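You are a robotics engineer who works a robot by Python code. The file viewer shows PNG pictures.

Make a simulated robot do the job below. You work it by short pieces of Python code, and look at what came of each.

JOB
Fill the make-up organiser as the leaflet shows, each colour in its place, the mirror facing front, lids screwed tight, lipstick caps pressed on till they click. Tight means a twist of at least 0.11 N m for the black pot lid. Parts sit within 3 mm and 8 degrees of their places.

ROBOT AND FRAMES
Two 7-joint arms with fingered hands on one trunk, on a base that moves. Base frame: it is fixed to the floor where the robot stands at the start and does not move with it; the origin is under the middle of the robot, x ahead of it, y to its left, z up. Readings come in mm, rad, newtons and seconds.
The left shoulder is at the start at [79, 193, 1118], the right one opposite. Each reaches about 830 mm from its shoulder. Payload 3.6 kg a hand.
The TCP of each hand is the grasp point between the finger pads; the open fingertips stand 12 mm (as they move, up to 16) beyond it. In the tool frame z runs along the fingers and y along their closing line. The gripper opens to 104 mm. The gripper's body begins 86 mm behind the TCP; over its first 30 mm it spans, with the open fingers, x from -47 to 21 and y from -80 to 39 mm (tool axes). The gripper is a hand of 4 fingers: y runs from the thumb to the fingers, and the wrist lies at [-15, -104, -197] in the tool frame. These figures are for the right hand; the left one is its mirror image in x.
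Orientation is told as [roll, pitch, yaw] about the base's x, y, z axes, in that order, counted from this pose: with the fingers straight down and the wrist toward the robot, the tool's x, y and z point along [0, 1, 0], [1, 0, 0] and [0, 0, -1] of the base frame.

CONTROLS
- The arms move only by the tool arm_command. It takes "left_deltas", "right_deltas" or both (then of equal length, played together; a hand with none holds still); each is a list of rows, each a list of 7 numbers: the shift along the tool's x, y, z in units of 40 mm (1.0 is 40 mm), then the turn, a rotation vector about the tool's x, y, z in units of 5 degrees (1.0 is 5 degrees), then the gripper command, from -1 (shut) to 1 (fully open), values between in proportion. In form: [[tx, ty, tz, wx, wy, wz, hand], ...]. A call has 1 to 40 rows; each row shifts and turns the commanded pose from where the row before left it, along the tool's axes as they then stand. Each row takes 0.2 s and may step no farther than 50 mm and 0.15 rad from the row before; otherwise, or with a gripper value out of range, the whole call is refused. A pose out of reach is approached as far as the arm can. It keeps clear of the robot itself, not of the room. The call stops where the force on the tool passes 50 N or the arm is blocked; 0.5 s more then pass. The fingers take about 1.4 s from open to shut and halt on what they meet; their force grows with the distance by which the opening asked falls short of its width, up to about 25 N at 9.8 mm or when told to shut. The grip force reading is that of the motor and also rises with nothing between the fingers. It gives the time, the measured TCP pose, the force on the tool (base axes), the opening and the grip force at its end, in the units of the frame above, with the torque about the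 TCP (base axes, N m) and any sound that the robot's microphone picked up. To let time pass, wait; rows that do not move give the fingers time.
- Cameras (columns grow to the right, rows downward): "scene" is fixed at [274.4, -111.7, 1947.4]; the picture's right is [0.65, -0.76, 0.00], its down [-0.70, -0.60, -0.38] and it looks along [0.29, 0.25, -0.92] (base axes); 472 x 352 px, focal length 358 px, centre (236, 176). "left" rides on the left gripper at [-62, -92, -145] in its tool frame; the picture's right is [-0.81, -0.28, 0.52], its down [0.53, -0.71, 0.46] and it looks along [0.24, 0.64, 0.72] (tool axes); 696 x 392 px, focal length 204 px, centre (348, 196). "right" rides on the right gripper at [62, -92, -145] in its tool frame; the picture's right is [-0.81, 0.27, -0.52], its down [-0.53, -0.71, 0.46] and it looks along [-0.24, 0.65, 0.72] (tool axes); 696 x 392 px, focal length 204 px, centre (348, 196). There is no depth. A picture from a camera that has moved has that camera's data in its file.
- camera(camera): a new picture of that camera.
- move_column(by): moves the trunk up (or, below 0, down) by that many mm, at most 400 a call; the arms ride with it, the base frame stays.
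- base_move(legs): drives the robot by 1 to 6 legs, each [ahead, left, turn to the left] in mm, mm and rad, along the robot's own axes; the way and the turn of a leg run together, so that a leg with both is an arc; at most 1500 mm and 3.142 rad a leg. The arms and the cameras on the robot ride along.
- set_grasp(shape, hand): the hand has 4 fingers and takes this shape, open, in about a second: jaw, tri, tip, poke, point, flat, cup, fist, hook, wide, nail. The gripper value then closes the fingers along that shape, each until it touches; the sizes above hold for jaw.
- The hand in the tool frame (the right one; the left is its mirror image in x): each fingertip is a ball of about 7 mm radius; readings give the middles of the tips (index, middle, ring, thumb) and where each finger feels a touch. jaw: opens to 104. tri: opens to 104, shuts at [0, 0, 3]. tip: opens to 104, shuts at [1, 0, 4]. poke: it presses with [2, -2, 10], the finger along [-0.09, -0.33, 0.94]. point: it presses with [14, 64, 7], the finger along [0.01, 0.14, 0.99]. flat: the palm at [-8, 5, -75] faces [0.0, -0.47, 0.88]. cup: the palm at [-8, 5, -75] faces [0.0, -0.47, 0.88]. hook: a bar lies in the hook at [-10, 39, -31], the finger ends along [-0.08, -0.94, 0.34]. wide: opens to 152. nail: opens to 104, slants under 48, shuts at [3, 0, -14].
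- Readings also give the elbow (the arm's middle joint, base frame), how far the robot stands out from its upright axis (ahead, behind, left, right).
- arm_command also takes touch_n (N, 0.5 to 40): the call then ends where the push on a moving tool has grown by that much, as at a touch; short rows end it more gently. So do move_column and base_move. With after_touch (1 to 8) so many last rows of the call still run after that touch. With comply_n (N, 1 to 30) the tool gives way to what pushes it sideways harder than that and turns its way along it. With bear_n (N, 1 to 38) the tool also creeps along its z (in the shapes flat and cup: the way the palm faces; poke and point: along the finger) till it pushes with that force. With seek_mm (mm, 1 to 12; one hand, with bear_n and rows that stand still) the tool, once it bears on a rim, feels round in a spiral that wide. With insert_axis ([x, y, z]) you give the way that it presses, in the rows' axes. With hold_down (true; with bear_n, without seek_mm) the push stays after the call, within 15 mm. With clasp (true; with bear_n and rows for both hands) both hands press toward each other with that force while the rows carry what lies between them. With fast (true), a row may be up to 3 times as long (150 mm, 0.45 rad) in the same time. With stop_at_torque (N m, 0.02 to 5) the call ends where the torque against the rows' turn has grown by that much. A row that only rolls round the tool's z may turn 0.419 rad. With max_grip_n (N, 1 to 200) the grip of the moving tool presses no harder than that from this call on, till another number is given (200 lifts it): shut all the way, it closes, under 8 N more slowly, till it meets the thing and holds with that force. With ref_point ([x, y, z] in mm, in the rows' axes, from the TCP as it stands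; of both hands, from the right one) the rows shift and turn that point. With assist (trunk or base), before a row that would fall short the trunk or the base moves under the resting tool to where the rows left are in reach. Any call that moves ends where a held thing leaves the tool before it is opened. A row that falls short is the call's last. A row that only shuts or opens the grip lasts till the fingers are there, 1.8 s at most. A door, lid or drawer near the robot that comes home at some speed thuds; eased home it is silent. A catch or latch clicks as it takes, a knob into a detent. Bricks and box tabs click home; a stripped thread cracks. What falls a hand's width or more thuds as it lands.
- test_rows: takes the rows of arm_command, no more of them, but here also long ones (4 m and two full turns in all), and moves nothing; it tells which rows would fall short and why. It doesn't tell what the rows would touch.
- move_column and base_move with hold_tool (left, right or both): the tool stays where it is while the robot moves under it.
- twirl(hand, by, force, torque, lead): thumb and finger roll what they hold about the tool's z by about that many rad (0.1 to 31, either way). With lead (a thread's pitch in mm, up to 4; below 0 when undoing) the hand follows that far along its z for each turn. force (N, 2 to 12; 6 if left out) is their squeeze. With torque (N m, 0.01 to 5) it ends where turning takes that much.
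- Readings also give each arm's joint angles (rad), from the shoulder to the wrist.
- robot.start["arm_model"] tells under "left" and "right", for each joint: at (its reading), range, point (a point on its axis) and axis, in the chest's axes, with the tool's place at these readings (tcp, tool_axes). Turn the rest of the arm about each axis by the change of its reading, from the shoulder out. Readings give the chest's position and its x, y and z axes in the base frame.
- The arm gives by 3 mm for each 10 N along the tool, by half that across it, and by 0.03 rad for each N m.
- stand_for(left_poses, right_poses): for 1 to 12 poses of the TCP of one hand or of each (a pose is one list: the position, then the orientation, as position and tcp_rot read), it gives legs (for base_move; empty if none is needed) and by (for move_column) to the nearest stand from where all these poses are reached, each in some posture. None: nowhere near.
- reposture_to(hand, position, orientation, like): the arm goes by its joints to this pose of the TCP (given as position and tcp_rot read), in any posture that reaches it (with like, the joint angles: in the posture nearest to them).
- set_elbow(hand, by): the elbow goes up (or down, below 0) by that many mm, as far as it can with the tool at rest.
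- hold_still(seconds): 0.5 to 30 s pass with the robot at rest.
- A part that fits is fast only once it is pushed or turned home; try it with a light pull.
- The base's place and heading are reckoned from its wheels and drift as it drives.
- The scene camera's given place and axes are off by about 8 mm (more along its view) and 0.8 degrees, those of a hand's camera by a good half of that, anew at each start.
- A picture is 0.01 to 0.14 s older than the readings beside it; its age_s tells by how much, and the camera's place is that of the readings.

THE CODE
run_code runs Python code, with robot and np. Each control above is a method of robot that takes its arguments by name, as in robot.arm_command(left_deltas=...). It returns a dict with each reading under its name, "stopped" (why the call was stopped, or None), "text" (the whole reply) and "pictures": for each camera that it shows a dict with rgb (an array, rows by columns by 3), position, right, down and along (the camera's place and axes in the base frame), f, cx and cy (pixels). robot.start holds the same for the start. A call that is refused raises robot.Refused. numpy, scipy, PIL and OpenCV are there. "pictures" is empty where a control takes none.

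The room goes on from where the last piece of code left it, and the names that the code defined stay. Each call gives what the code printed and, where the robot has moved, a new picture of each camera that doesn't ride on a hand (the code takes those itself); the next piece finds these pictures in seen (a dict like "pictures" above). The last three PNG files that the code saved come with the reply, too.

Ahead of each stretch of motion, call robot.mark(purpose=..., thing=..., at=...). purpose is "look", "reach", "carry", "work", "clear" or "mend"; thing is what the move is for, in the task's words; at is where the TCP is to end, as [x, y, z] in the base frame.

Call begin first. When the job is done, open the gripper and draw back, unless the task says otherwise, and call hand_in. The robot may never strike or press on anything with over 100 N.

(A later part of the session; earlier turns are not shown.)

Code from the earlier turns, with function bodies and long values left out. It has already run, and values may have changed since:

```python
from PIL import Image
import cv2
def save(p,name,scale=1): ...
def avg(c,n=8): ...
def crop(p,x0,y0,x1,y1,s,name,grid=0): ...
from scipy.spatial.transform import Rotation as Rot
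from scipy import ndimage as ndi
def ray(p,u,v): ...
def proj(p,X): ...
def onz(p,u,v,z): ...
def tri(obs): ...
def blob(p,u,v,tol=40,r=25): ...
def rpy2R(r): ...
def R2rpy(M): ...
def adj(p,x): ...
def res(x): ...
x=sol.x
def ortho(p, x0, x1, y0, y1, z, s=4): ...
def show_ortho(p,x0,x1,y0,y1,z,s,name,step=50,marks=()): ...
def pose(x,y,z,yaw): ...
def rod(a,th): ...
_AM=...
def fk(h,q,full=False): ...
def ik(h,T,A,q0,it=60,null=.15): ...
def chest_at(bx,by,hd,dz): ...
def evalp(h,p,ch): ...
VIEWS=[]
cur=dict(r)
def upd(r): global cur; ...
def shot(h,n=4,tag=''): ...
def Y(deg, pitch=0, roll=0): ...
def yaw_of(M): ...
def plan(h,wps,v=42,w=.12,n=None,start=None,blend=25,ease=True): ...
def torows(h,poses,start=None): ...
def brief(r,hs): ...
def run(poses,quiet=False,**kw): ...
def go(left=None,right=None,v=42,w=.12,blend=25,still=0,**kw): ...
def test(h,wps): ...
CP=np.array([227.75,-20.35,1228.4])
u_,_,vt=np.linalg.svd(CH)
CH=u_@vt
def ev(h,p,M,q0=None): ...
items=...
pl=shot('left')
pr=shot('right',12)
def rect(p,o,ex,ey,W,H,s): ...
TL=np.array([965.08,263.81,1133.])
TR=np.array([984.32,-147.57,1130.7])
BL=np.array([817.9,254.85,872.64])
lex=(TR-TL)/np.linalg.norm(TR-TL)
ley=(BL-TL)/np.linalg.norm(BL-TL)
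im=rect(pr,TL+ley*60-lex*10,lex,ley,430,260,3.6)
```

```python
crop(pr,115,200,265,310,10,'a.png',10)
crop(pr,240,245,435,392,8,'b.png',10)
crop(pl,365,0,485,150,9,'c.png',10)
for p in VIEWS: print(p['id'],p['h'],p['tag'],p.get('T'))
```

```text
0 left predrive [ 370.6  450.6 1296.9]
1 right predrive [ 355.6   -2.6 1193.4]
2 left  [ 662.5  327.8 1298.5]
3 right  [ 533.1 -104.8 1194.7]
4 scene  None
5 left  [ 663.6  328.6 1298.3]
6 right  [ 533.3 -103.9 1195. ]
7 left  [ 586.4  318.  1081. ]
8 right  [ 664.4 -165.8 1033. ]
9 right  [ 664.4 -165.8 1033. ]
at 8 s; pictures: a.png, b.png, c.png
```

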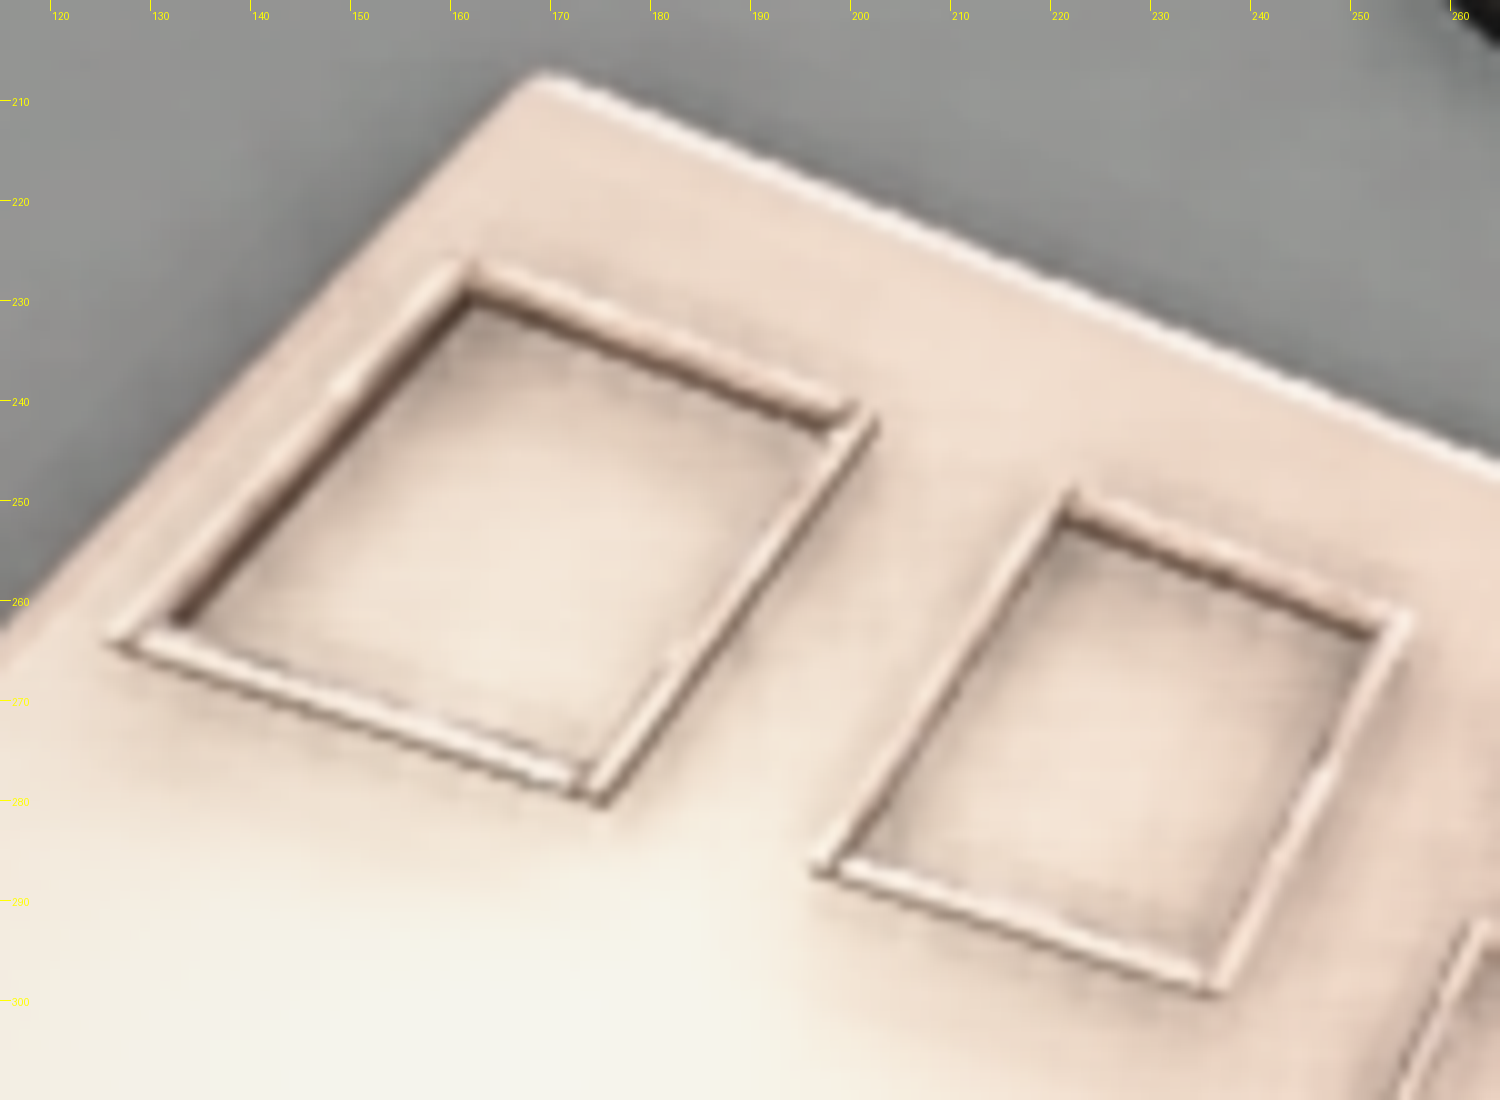

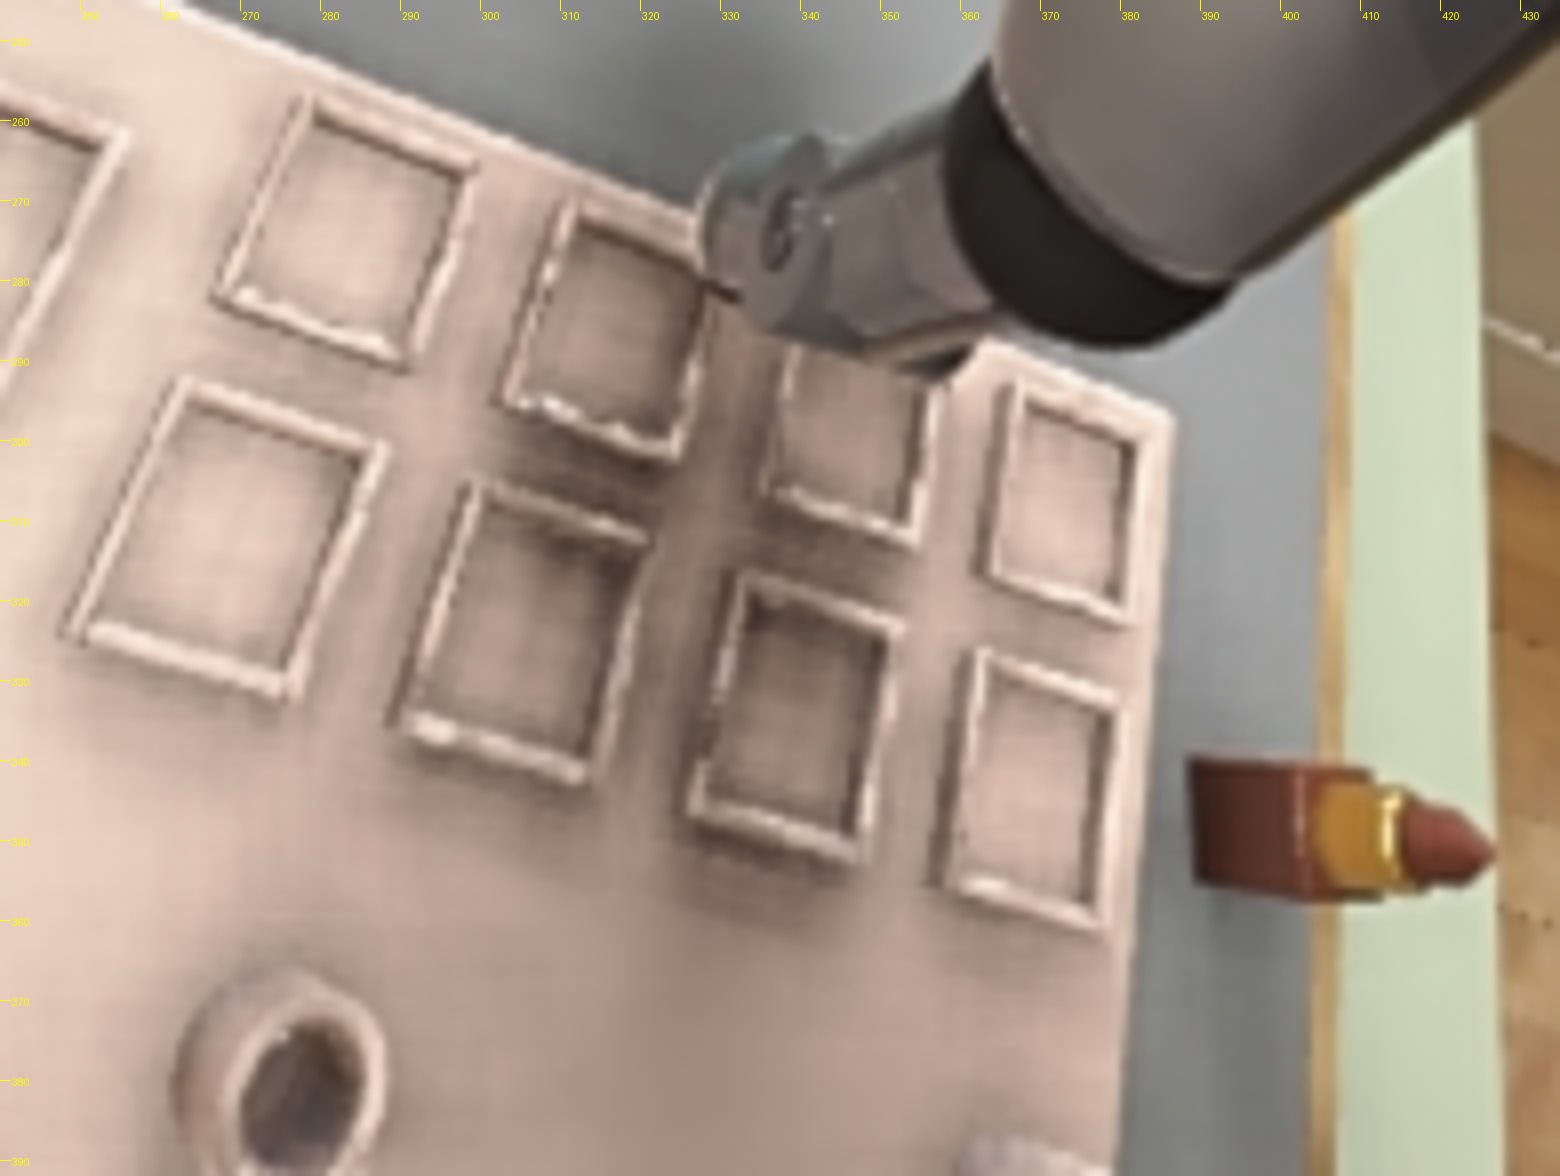

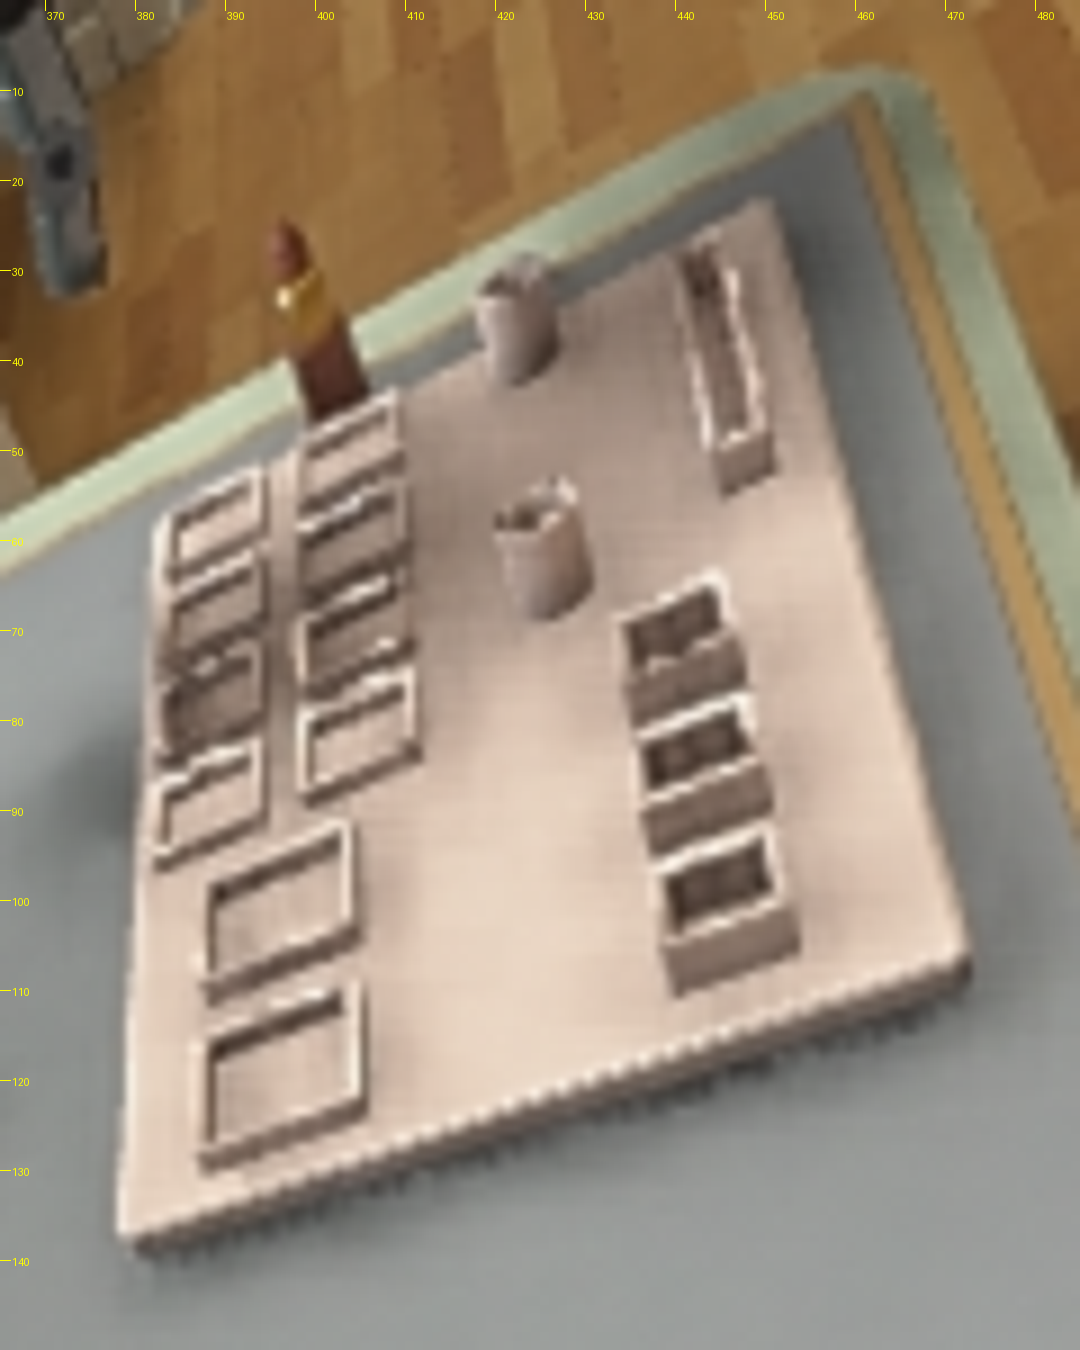

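```python
C0={'left':np.array([-62.,-92,-145]),'right':np.array([62.,-92,-145])}
AX0={}
for h in C0:
    Ms=[p['M'].T@np.stack([p['right'],p['down'],p['along']],1) for p in VIEWS if p['h']==h]
    u_,_,vt=np.linalg.svd(np.mean(Ms,0));AX0[h]=u_@vt
    print(h,[np.round(1000*Rot.from_matrix(m@AX0[h].T).as_rotvec(),1) for m in Ms])
C0={'left':np.array([-62.3,-91.7,-144.5]),'right':np.array([62.3,-91.7,-144.5])}
def prep(p):
    h=p['h'];A=np.stack([p['right'],p['down'],p['along']],1)
    p['Mm']=Rot.from_matrix([A@AX0[h].T,p['M']]).mean().as_matrix()
    T,Af=fk(h,p['q']);p['Tf']=CH@T+CP;p['Mf']=CH@Af
    p['Tc']=p['position']-p['Mm']@C0[h]
    p['Tm']=(p['T']+p['Tc'])/2
    p['spl']=[ndi.spline_filter(p['rgb'][...,k].astype(np.float32),3,output=np.float32) for k in range(3)]
for p in VIEWS[2:]:
    if 'T' in p:
        prep(p);print(p['id'],p['h'],p['T']-p['Tf'],p['Tc']-p['Tf'],1000*Rot.from_matrix(p['Mm']@p['Mf'].T).as_rotvec())
# static hand masks
from PIL import ImageDraw
polyR=[(392,168),(396,152),(405,141),(425,137),(445,141),(490,158),(560,165),(590,168),(640,148),(696,143),(696,392),(555,392),(535,365),(515,335),(505,320),(470,300),(448,275),(436,253),(392,282),(378,290),(362,284),(354,266),(361,250),(362,235),(372,210),(390,195),(400,187)]
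polyL=[(696-x-1,y-9) for x,y in polyR]
polyL=[(306,160),(303,145),(292,132),(265,128),(220,142),(150,146),(85,166),(60,156),(0,143),(0,392),(135,392),(155,352),(195,325),(240,290),(256,255),(305,295),(325,300),(345,285),(350,262),(340,240),(335,220),(318,198),(298,184)]
def handmask(p):
    if 'mask' in p: return p['mask']
    h=p['h'];im=Image.new('L',(696,392),0);d=ImageDraw.Draw(im)
    d.polygon(polyL if h=='left' else polyR,fill=255)
    c=dict(position=C0[h],right=AX0[h][:,0],down=AX0[h][:,1],along=AX0[h][:,2],f=203.8,cx=348,cy=196)
    tp=proj(c,p['tips'])
    def cap(a,b,r1,r2):
        for t in np.linspace(0,1,15):
            q=np.array(a)*(1-t)+np.array(b)*t;r=r1*(1-t)+r2*t;d.ellipse([q[0]-r,q[1]-r,q[0]+r,q[1]+r],fill=255)
    sg=1 if h=='right' else -1
    kn=(402,170) if h=='right' else (296,162);th=(375,268) if h=='right' else (326,275)
    for k in(0,1):
        if p['tips'][k][2]>-30:
            mid=(tp[k]+kn)/2+np.array([-8*sg,-8])*(1-p['tips'][k][1]/60)
            cap(tp[k],mid,9,15);cap(mid,kn,15,18)
    cap(tp[3],th,16,24)
    p['mask']=ndi.binary_dilation(np.array(im)>0,iterations=3);return p['mask']
for p,n in((VIEWS[7],'a.png'),(VIEWS[9],'b.png')):
    q=dict(p);q['rgb']=p['rgb']*(1-.5*handmask(p)[...,None]*np.array([1,0,1]));save(q,n,1.5)
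```

```text
left [array([-1.4, -1. ,  0.4]), array([ 0.9, -0.9,  0.2]), array([1.8, 0.1, 0.3]), array([-1.3,  1.8, -0.8])]
right [array([ 1.2, -0.6,  0. ]), array([ 0.2, -0.1,  0.6]), array([ 0.7,  0.4, -0.1]), array([-1. ,  0.1, -0.3]), array([-1. ,  0.1, -0.3])]
2 left [-0.43 -0.2   0.67] [-0.73 -0.28  1.09] [-1.08 -2.47  0.85]
3 right [0.59 0.05 0.38] [0.77 0.56 0.07] [0.52 0.31 0.04]
5 left [0.67 0.6  0.47] [0.63 0.5  0.18] [-0.48 -2.18  0.79]
6 right [0.79 0.95 0.68] [ 2.78  0.63 -0.27] [0.79 0.47 0.39]
7 left [ 1.72 -0.12  0.3 ] [1.05 0.15 1.58] [-0.8  -0.16 -0.87]
8 right [ 0.87 -1.48  0.25] [ 0.78 -0.2   0.94] [-1.67  0.1  -1.83]
9 right [ 0.87 -1.48  0.25] [ 0.78 -0.2   0.94] [-1.67  0.1  -1.83]
at 8 s; pictures: a.png, b.png
```

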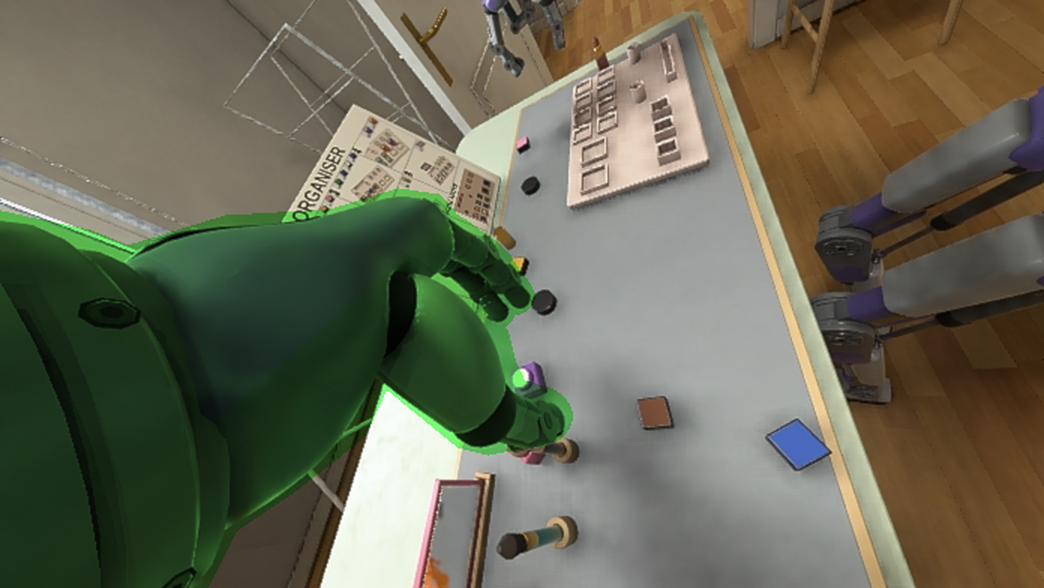

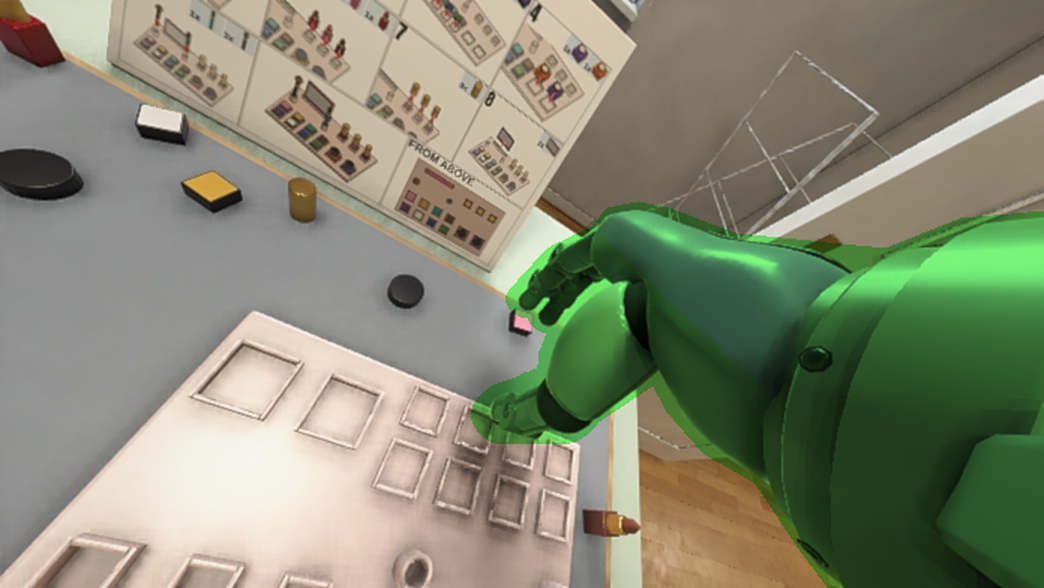

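```python
PAR={};PRI={}
def par(n,v,s=None,m=None):
    PAR[n]=float(v)
    if s: PRI[n]=(float(v if m is None else m),s)
M00=rpy2R([0,0,0])
for h,i in(('left',1),('right',2)):
    d=M00.T@x[6*i:6*i+3];rr=M00.T@x[6*i+3:6*i+6]
    for k in range(3): par(f'{h}_t{k}',d[k],4.,0);par(f'{h}_r{k}',1000*rr[k],7.,0)
def vpar(p):
    if 'Tm' not in p: prep(p)
    for k in range(3):
        if f"v{p['id']}_t{k}" not in PAR: par(f"v{p['id']}_t{k}",0,.4);par(f"v{p['id']}_r{k}",0,.8)
def rv2(v):
    th=np.linalg.norm(v);return np.eye(3) if th<1e-12 else rod(v/th,th)
def tcp_of(p,P=None):
    P=P or PAR;i=p['id']
    return p['Tm']+np.array([P[f'v{i}_t{k}'] for k in range(3)]),rv2(np.array([P[f'v{i}_r{k}'] for k in range(3)])/1000)@p['Mm']
def cam(p,P=None):
    P=P or PAR;h=p['h'];vpar(p);T,M=tcp_of(p,P)
    A=M@rv2(np.array([P[f'{h}_r{k}'] for k in range(3)])/1000)@AX0[h]
    return dict(position=T+M@(C0[h]+[P[f'{h}_t{k}'] for k in range(3)]),right=A[:,0],down=A[:,1],along=A[:,2],f=P.get(h+'_f',203.8),cx=348.,cy=196.,rgb=p['rgb'])
def camnames(p): return [f"{a}_{b}{k}" for a in(p['h'],f"v{p['id']}") for b in 'tr' for k in range(3)]+([p['h']+'_f'] if p['h']+'_f' in PAR else [])
LUM=np.array([.3,.5,.2])
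class Feat:
    # fn(P)-> (points, tangents, outward); kind 'edge' (channel falls outward) or 'ridge'
    def __init__(s,name,names,fn,w=LUM,kind='edge',vis=None,minc=6,sig=.3): s.name,s.names,s.fn,s.w,s.kind,s.vis,s.minc,s.sig=name,names,fn,np.array(w,float),kind,vis,minc,sig
def square(cx,cy,z,yaw,ha,hb=None,n=7,fr=.75):
    hb=ha if hb is None else hb
    c,s=np.cos(np.radians(yaw)),np.sin(np.radians(yaw));a=np.array([c,s,0]);b=np.array([-s,c,0]);t=np.linspace(-fr,fr,n)[:,None];o=np.array([cx,cy,z])
    X=[];Tn=[];O=[]
    for out,tan,h1,h2 in((a,b,ha,hb),(-a,b,ha,hb),(b,a,hb,ha),(-b,a,hb,ha)):
        X.append(o+out*h1+tan*h2*t);Tn.append(np.tile(tan,(n,1)));O.append(np.tile(out,(n,1)))
    return np.vstack(X),np.vstack(Tn),np.vstack(O)
def circle(cx,cy,z,r,n=20):
    a=np.arange(n)*2*np.pi/n;O=np.stack([np.cos(a),np.sin(a),0*a],1)
    return np.array([cx,cy,z])+r*O,np.stack([-np.sin(a),np.cos(a),0*a],1),O
def sample(p,uv,w):
    co=[uv[...,1]-.5,uv[...,0]-.5]
    return sum(w[k]*ndi.map_coordinates(p['spl'][k],co,order=3,prefilter=False,mode='nearest') for k in range(3))
def measure(p,F,rng=2.5,usemask=True):
    c=cam(p);X,Tn,O=F.fn(PAR);d=X-c['position'];ok=d@c['along']>30
    if not ok.any(): return None
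    uv=proj(c,X);t=proj(c,X+.2*Tn)-uv;t/=np.linalg.norm(t,axis=1)[:,None]+1e-9
    n=np.stack([-t[:,1],t[:,0]],1);n*=np.sign(np.sum(n*(proj(c,X+.2*O)-uv),1))[:,None]
    ok&=(uv[:,0]>4)&(uv[:,0]<692)&(uv[:,1]>4)&(uv[:,1]<388)
    if F.vis: ok&=F.vis(X,O,c['position'])
    idx=np.nonzero(ok)[0]
    if usemask: idx=idx[~handmask(p)[uv[idx,1].astype(int),uv[idx,0].astype(int)]]
    if 'xmask' in p: idx=idx[~p['xmask'][uv[idx,1].astype(int),uv[idx,0].astype(int)]]
    if len(idx)==0: return None
    s=np.arange(-rng-1.5,rng+1.51,.125)
    G=uv[idx,None,None,:]+s[None,:,None,None]*n[idx,None,None,:]+np.array([-.7,0,.7])[None,None,:,None]*t[idx,None,None,:]
    pr_=sample(p,G,F.w).mean(2)
    if F.kind=='edge': g=pr_[:,8:-16]-pr_[:,16:-8]
    else: g=pr_[:,12:-12]-.5*(pr_[:,:-24]+pr_[:,24:])
    ss=s[12:-12];k=np.argmax(g*np.exp(-.5*(ss/(1.3*rng))**2),1);r_=np.arange(len(idx))
    for _ in range(4):
        k=np.clip(k,1,len(ss)-2);k=k+np.where(g[r_,k+1]>g[r_,k],1,np.where(g[r_,k-1]>g[r_,k],-1,0))
    good=(k>0)&(k<len(ss)-1);k=np.clip(k,1,len(ss)-2);good&=g[r_,k]>F.minc
    den=g[r_,k-1]-2*g[r_,k]+g[r_,k+1];off=ss[k]+.125*np.clip(.5*(g[r_,k-1]-g[r_,k+1])/np.where(den<-1e-9,den,-1e9),-1,1)
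    if not good.any(): return None
    idx=idx[good];return dict(p=p,F=F,idx=idx,m=uv[idx]+off[good,None]*n[idx],n=n[idx])
def bres(b,P,c=None,X=None):
    c=c or cam(b['p'],P);X=b['F'].fn(P)[0][b['idx']] if X is None else X
    return np.sum((proj(c,X)-b['m'])*b['n'],1)
def solve(blocks,free,it=4,scale=1.5):
    free=[f for f in free];ix={n:i for i,n in enumerate(free)};N=len(free)
    for _ in range(it):
        H=np.zeros((N,N));g=np.zeros(N);cc={}
        for b in blocks:
            p=b['p']
            if p['id'] not in cc:
                cc[p['id']]={None:cam(p)}
                for n in camnames(p):
                    if n in ix: PAR[n]+=.01;cc[p['id']][n]=cam(p);PAR[n]-=.01
            cs=cc[p['id']];X=b['F'].fn(PAR)[0][b['idx']];r0=bres(b,PAR,cs[None],X);J=[];I=[]
            for n,c in cs.items():
                if n: J.append((bres(b,PAR,c,X)-r0)/.01);I.append(ix[n])
            for n in b['F'].names:
                if n in ix:
                    PAR[n]+=.01;j=(bres(b,PAR,cs[None])-r0)/.01;PAR[n]-=.01
                    if ix[n] in I: J[I.index(ix[n])]+=j
                    else: J.append(j);I.append(ix[n])
            if not I: continue
            sg=b['F'].sig;J=np.array(J).T/sg;r=r0/sg;w=1/(1+(r/scale)**2)*min(1,14/len(r))
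            H[np.ix_(I,I)]+=J.T@(J*w[:,None]);g[I]+=J.T@(r*w)
        for n in free:
            i=ix[n]
            if n in PRI: m,s=PRI[n];H[i,i]+=1/s**2;g[i]+=(PAR[n]-m)/s**2
            else: H[i,i]+=1e-3
        d=-np.linalg.solve(H,g)
        for n in free: PAR[n]+=d[ix[n]]
    return dict(zip(free,np.sqrt(np.diag(np.linalg.inv(H)))))
def fit(pairs,free=None,rngs=(3,2,1.5),fixed=(),usemask=True):
    for rng in rngs:
        B=[b for b in(measure(p,F,rng,usemask) for p,F in pairs) if b]
        fr=free or sorted({n for b in B for n in camnames(b['p'])+b['F'].names if n not in fixed})
        sd=solve(B,fr,3,scale=1.5*max(1,rng-1))
    return B,sd
def overlay(p,feats,box,s,name,B=None):
    x0,y0,x1,y1=[int(v) for v in box];im=Image.fromarray(np.clip(p['rgb'],0,255).astype(np.uint8)).crop((x0,y0,x1,y1)).resize((int((x1-x0)*s),int((y1-y0)*s)),Image.BICUBIC);d=ImageDraw.Draw(im);c=cam(p)
    for F in feats:
        X,Tn,O=F.fn(PAR);k=(X-c['position'])@c['along']>30
        if F.vis: k&=F.vis(X,O,c['position'])
        for u,v in(proj(c,X[k])-[x0,y0])*s: d.ellipse([u-1.5,v-1.5,u+1.5,v+1.5],fill=(0,255,0))
    for b in B or []:
        if b['p'] is p:
            for u,v in(b['m']-[x0,y0])*s: d.ellipse([u-1,v-1,u+1,v+1],fill=(255,0,0))
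    if name: im.save(name)
    return im
facing=lambda X,O,c:np.sum((c-X)*O,1)/np.abs(c[2]-X[:,2])>.25
away=lambda X,O,c:np.sum((c-X)*O,1)/np.abs(c[2]-X[:,2])<-.05
par('zmat',883,20);par('pan_h',12,3);par('pan_s1',13,2);par('pan_s2',14,2)
COL={'brown':(150,90,65),'teal':(60,170,160),'gold':(220,165,60),'pink':(235,135,170),'green':(85,165,70),'blue':(65,100,190),'white':(235,230,220),'purple':(140,85,180)}
def chan(c):
    c=np.array(c,float);d=c-c.mean()
    if np.linalg.norm(d)<25: return LUM
    d=d/np.linalg.norm(d);return d+.12
FE={}
def mkpan(k,x_,y_,yw):
    par(k+'_x',x_);par(k+'_y',y_);par(k+'_a',yw);nm=[k+'_x',k+'_y',k+'_a','zmat']
    FE[k]=[Feat(k,nm+['pan_h','pan_s1'],lambda P:square(P[k+'_x'],P[k+'_y'],P['zmat']+P['pan_h'],P[k+'_a'],P['pan_s1']),chan(COL[k])),
           Feat(k+'_b',nm+['pan_s2'],lambda P:square(P[k+'_x'],P[k+'_y'],P['zmat'],P[k+'_a'],P['pan_s2']),-LUM,vis=facing,minc=12,sig=.5)]
for k,v in dict(brown=(550,312,4),teal=(451,493,6),gold=(742,103,-2),pink=(782,-210,10),green=(753,532,15),blue=(449,329,35),white=(778,172,42),purple=(592,533,2)).items(): mkpan(k,*v)
par('org_x',571);par('org_y',-156.5);par('org_a',1.9);par('org_z',893);par('org_ha',95,3);par('org_hb',165,3)
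ON=['org_x','org_y','org_a','org_z']
def orgxy(P,a,b):
    c,s=np.cos(np.radians(P['org_a'])),np.sin(np.radians(P['org_a']));return P['org_x']+c*a-s*b,P['org_y']+s*a+c*b
FE['org']=[Feat('org',ON+['org_ha','org_hb'],lambda P:square(P['org_x'],P['org_y'],P['org_z'],P['org_a'],P['org_ha'],P['org_hb'],25,.95),minc=15,sig=.4)]
V=[VIEWS[i] for i in(5,6,7,9)]
allF=[f for v in FE.values() for f in v]
overlay(V[0],allF,(350,60,696,392),4,'a.png');overlay(V[2],allF,(330,0,580,330),4,'b.png');overlay(V[3],allF,(60,50,420,392),4,'c.png')
```

```text
at 8 s; pictures: a.png, b.png, c.png
```

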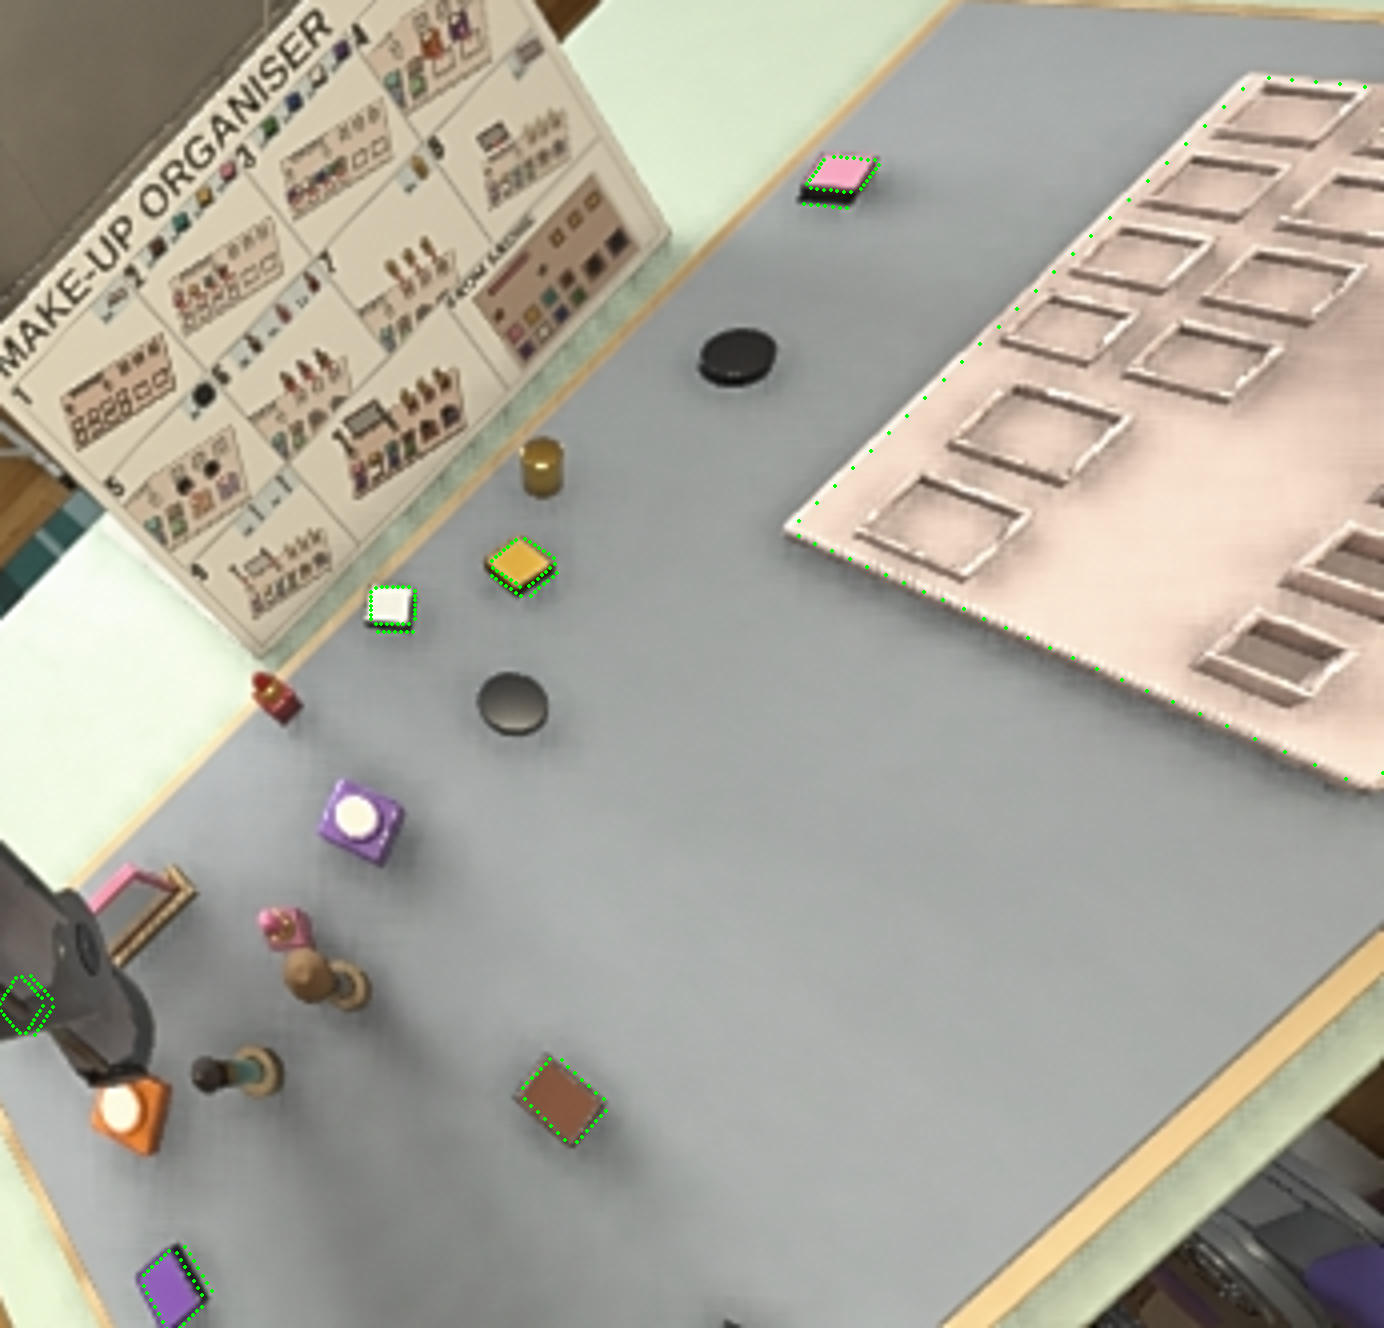

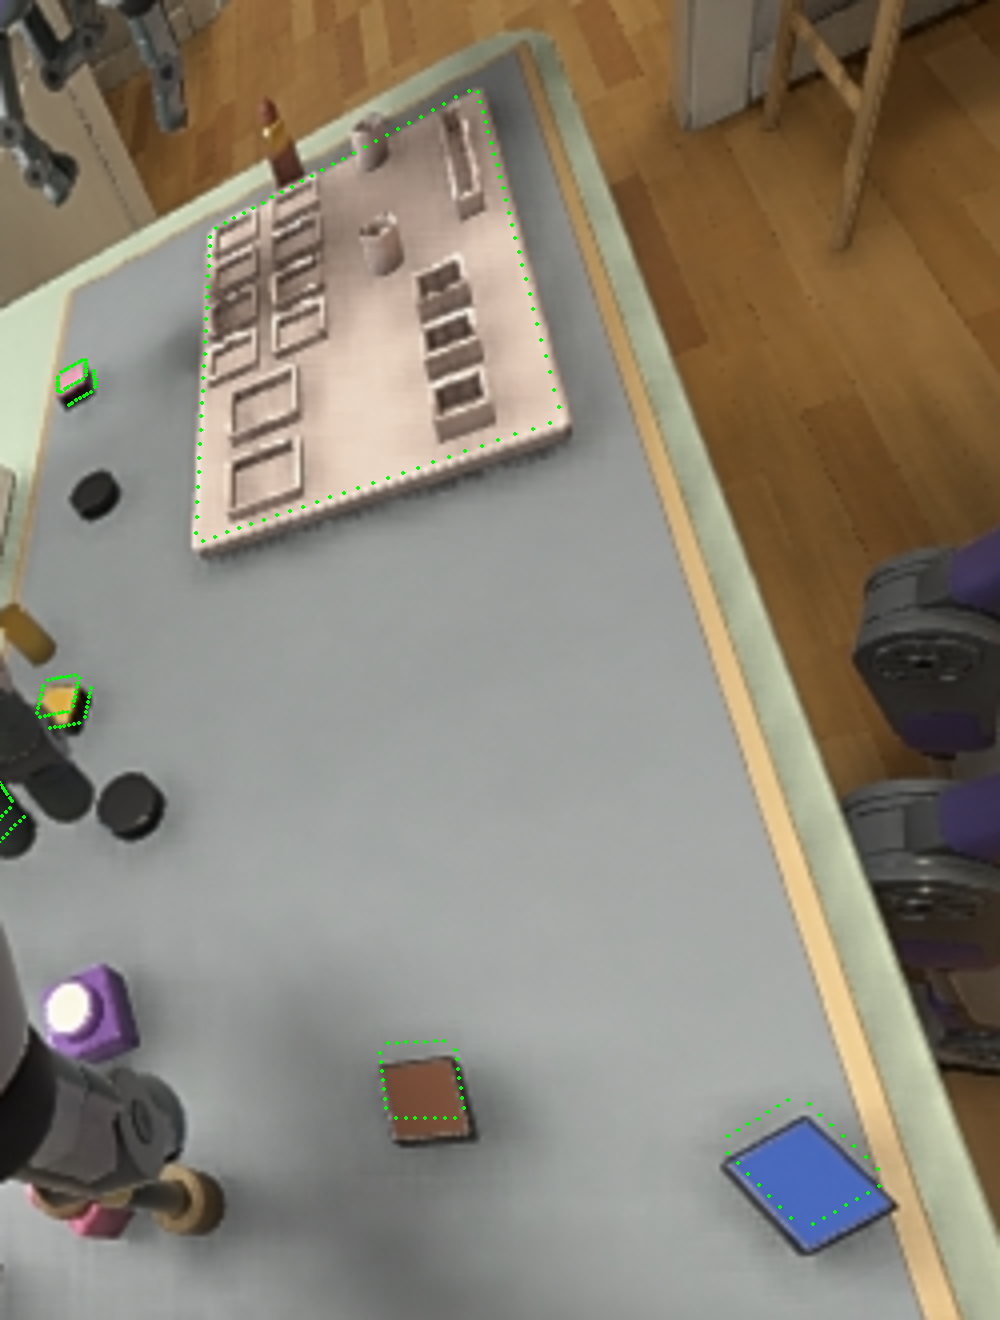

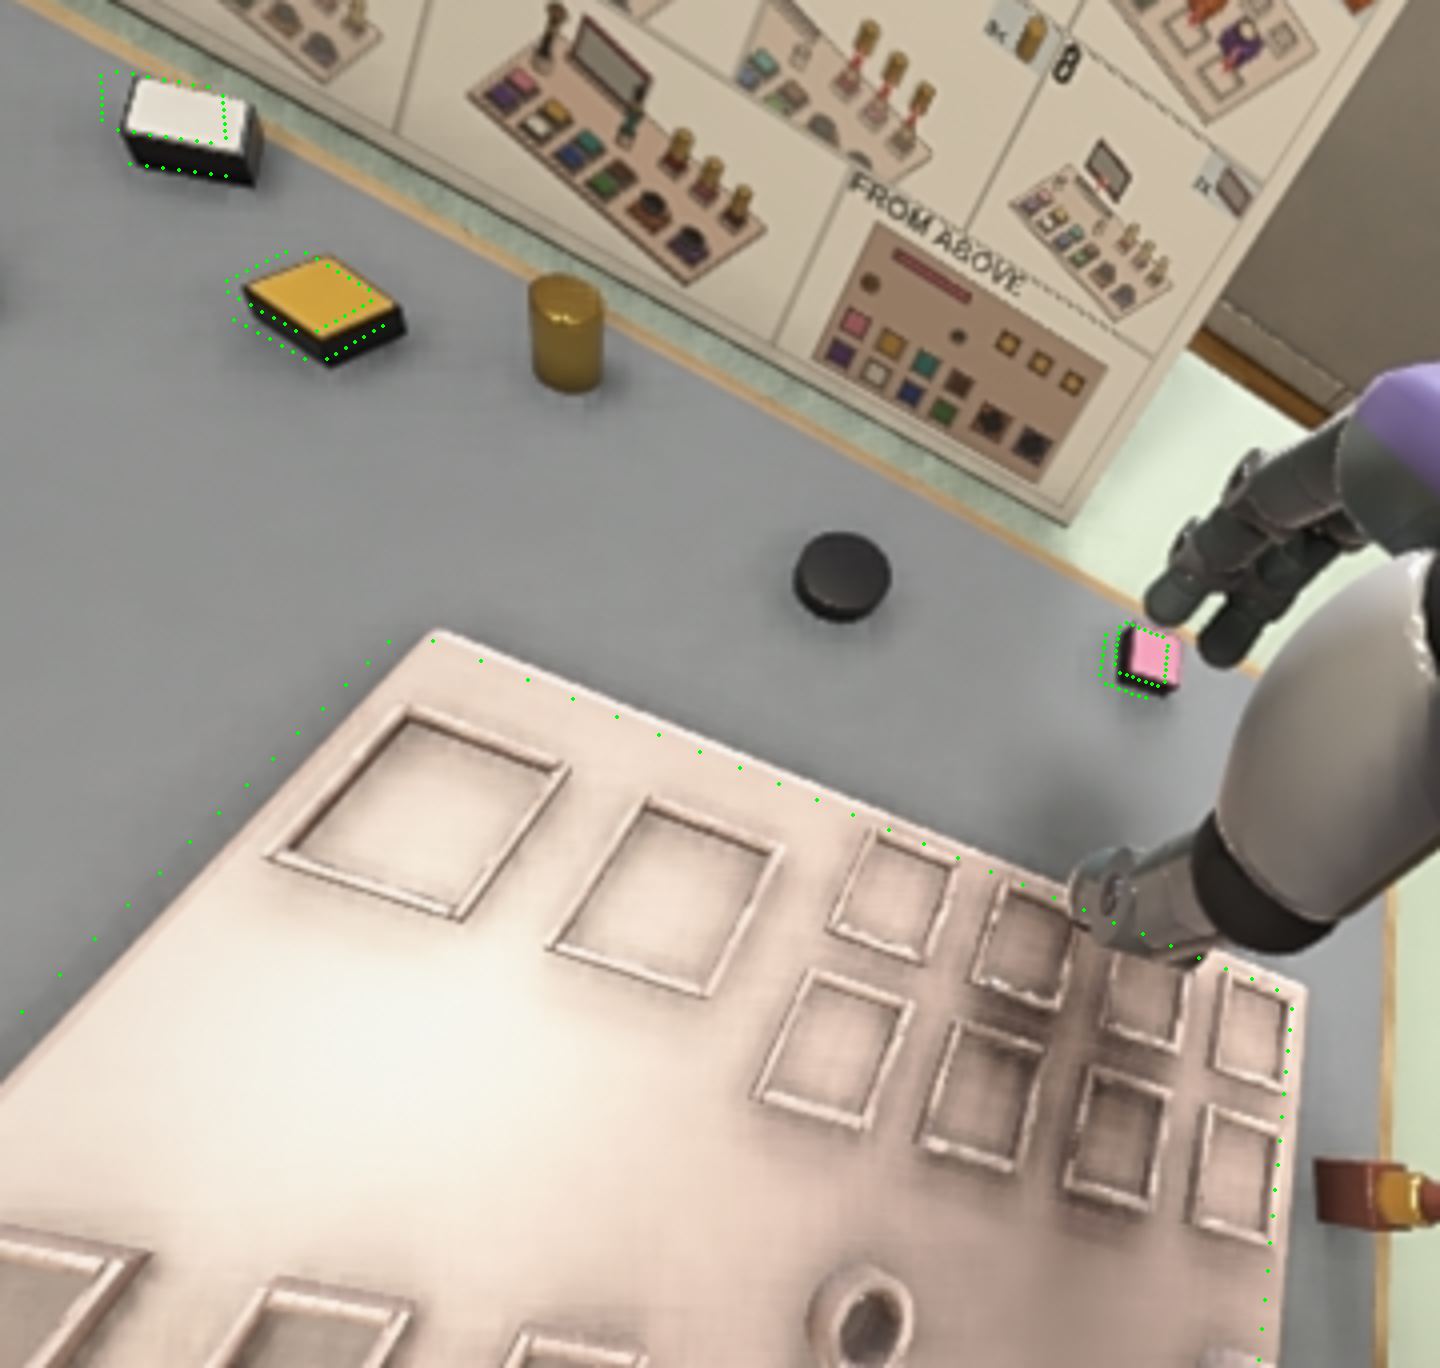

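```python
tops=[v[0] for v in FE.values()]
B,sd=fit([(p,F) for p in V for F in tops],rngs=(8,6,4,3,2))
B,sd=fit([(p,F) for p in V for F in allF],rngs=(2,1.5))
def rep(sd,skip='v'):
    print('  '.join('%s %.2f(%.2f)'%(n,PAR[n],s) for n,s in sd.items() if not(n[0]==skip and n[1].isdigit())))
def rms(B):
    d={}
    for b in B: d.setdefault(b['p']['id'],[]).extend(bres(b,PAR))
    print({k:(len(v),round(float(np.median(np.abs(v))),2)) for k,v in d.items()})
rep(sd);rms(B)
def org_ortho(p,z,s=4.5,name=None,box=(-105,105,-175,175)):
    c=cam(p);a=box[1]-(np.arange(int((box[1]-box[0])*s))+.5)/s;b=box[3]-(np.arange(int((box[3]-box[2])*s))+.5)/s
    gx,gy=orgxy(PAR,a[:,None],b[None,:]);uv=proj(c,np.stack([gx,gy,0*gx+PAR['org_z']+z],-1)).astype(np.float32)-.5
    im=Image.fromarray(np.clip(cv2.remap(p['rgb'].astype(np.float32),uv[...,0],uv[...,1],cv2.INTER_CUBIC),0,255).astype(np.uint8));d=ImageDraw.Draw(im)
    for v in range(int(np.ceil(box[0]/10)*10),int(box[1]),10): d.line([(0,(box[1]-v)*s),(10,(box[1]-v)*s)],fill=(255,0,0));d.text((12,(box[1]-v)*s-5),str(v),fill=(255,0,0))
    for v in range(int(np.ceil(box[2]/10)*10),int(box[3]),10): d.line([((box[3]-v)*s,0),((box[3]-v)*s,10)],fill=(255,0,0));d.text(((box[3]-v)*s-6,12),str(v),fill=(255,0,0))
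    if name: im.save(name)
    return im
org_ortho(V[3],5,name='a.png');org_ortho(V[1],15,name='b.png');overlay(V[3],allF,(60,50,420,392),4,'c.png',B)
```

```text
blue_a 34.06(0.79)  blue_x 452.97(1.22)  blue_y 332.14(1.26)  brown_a 9.79(0.89)  brown_x 555.48(1.00)  brown_y 315.62(1.10)  gold_a -9.60(0.67)  gold_x 751.13(1.52)  gold_y 102.46(1.54)  left_r0 7.86(1.58)  left_r1 2.07(1.91)  left_r2 0.09(4.07)  left_t0 3.58(1.29)  left_t1 8.67(1.16)  left_t2 3.66(2.87)  org_a 1.87(0.24)  org_ha 99.26(0.34)  org_hb 169.31(0.65)  org_x 575.93(2.41)  org_y -163.61(2.17)  org_z 887.58(3.03)  pan_h 13.64(0.43)  pan_s1 12.49(0.06)  pan_s2 13.38(0.24)  pink_a 12.24(1.01)  pink_x 792.39(2.72)  pink_y -219.46(2.40)  purple_a 1.09(1.50)  purple_x 598.31(1.11)  purple_y 539.23(1.06)  right_r0 2.82(2.33)  right_r1 -0.50(1.91)  right_r2 4.21(4.03)  right_t0 3.93(2.01)  right_t1 -1.32(2.24)  right_t2 -4.08(2.86)  white_a 34.33(0.69)  white_x 788.01(1.35)  white_y 172.09(1.46)  zmat 874.71(3.10)
{5: (222, 0.1), 6: (193, 0.11), 7: (213, 0.14), 9: (164, 0.09)}
at 8 s; pictures: a.png, b.png, c.png
```

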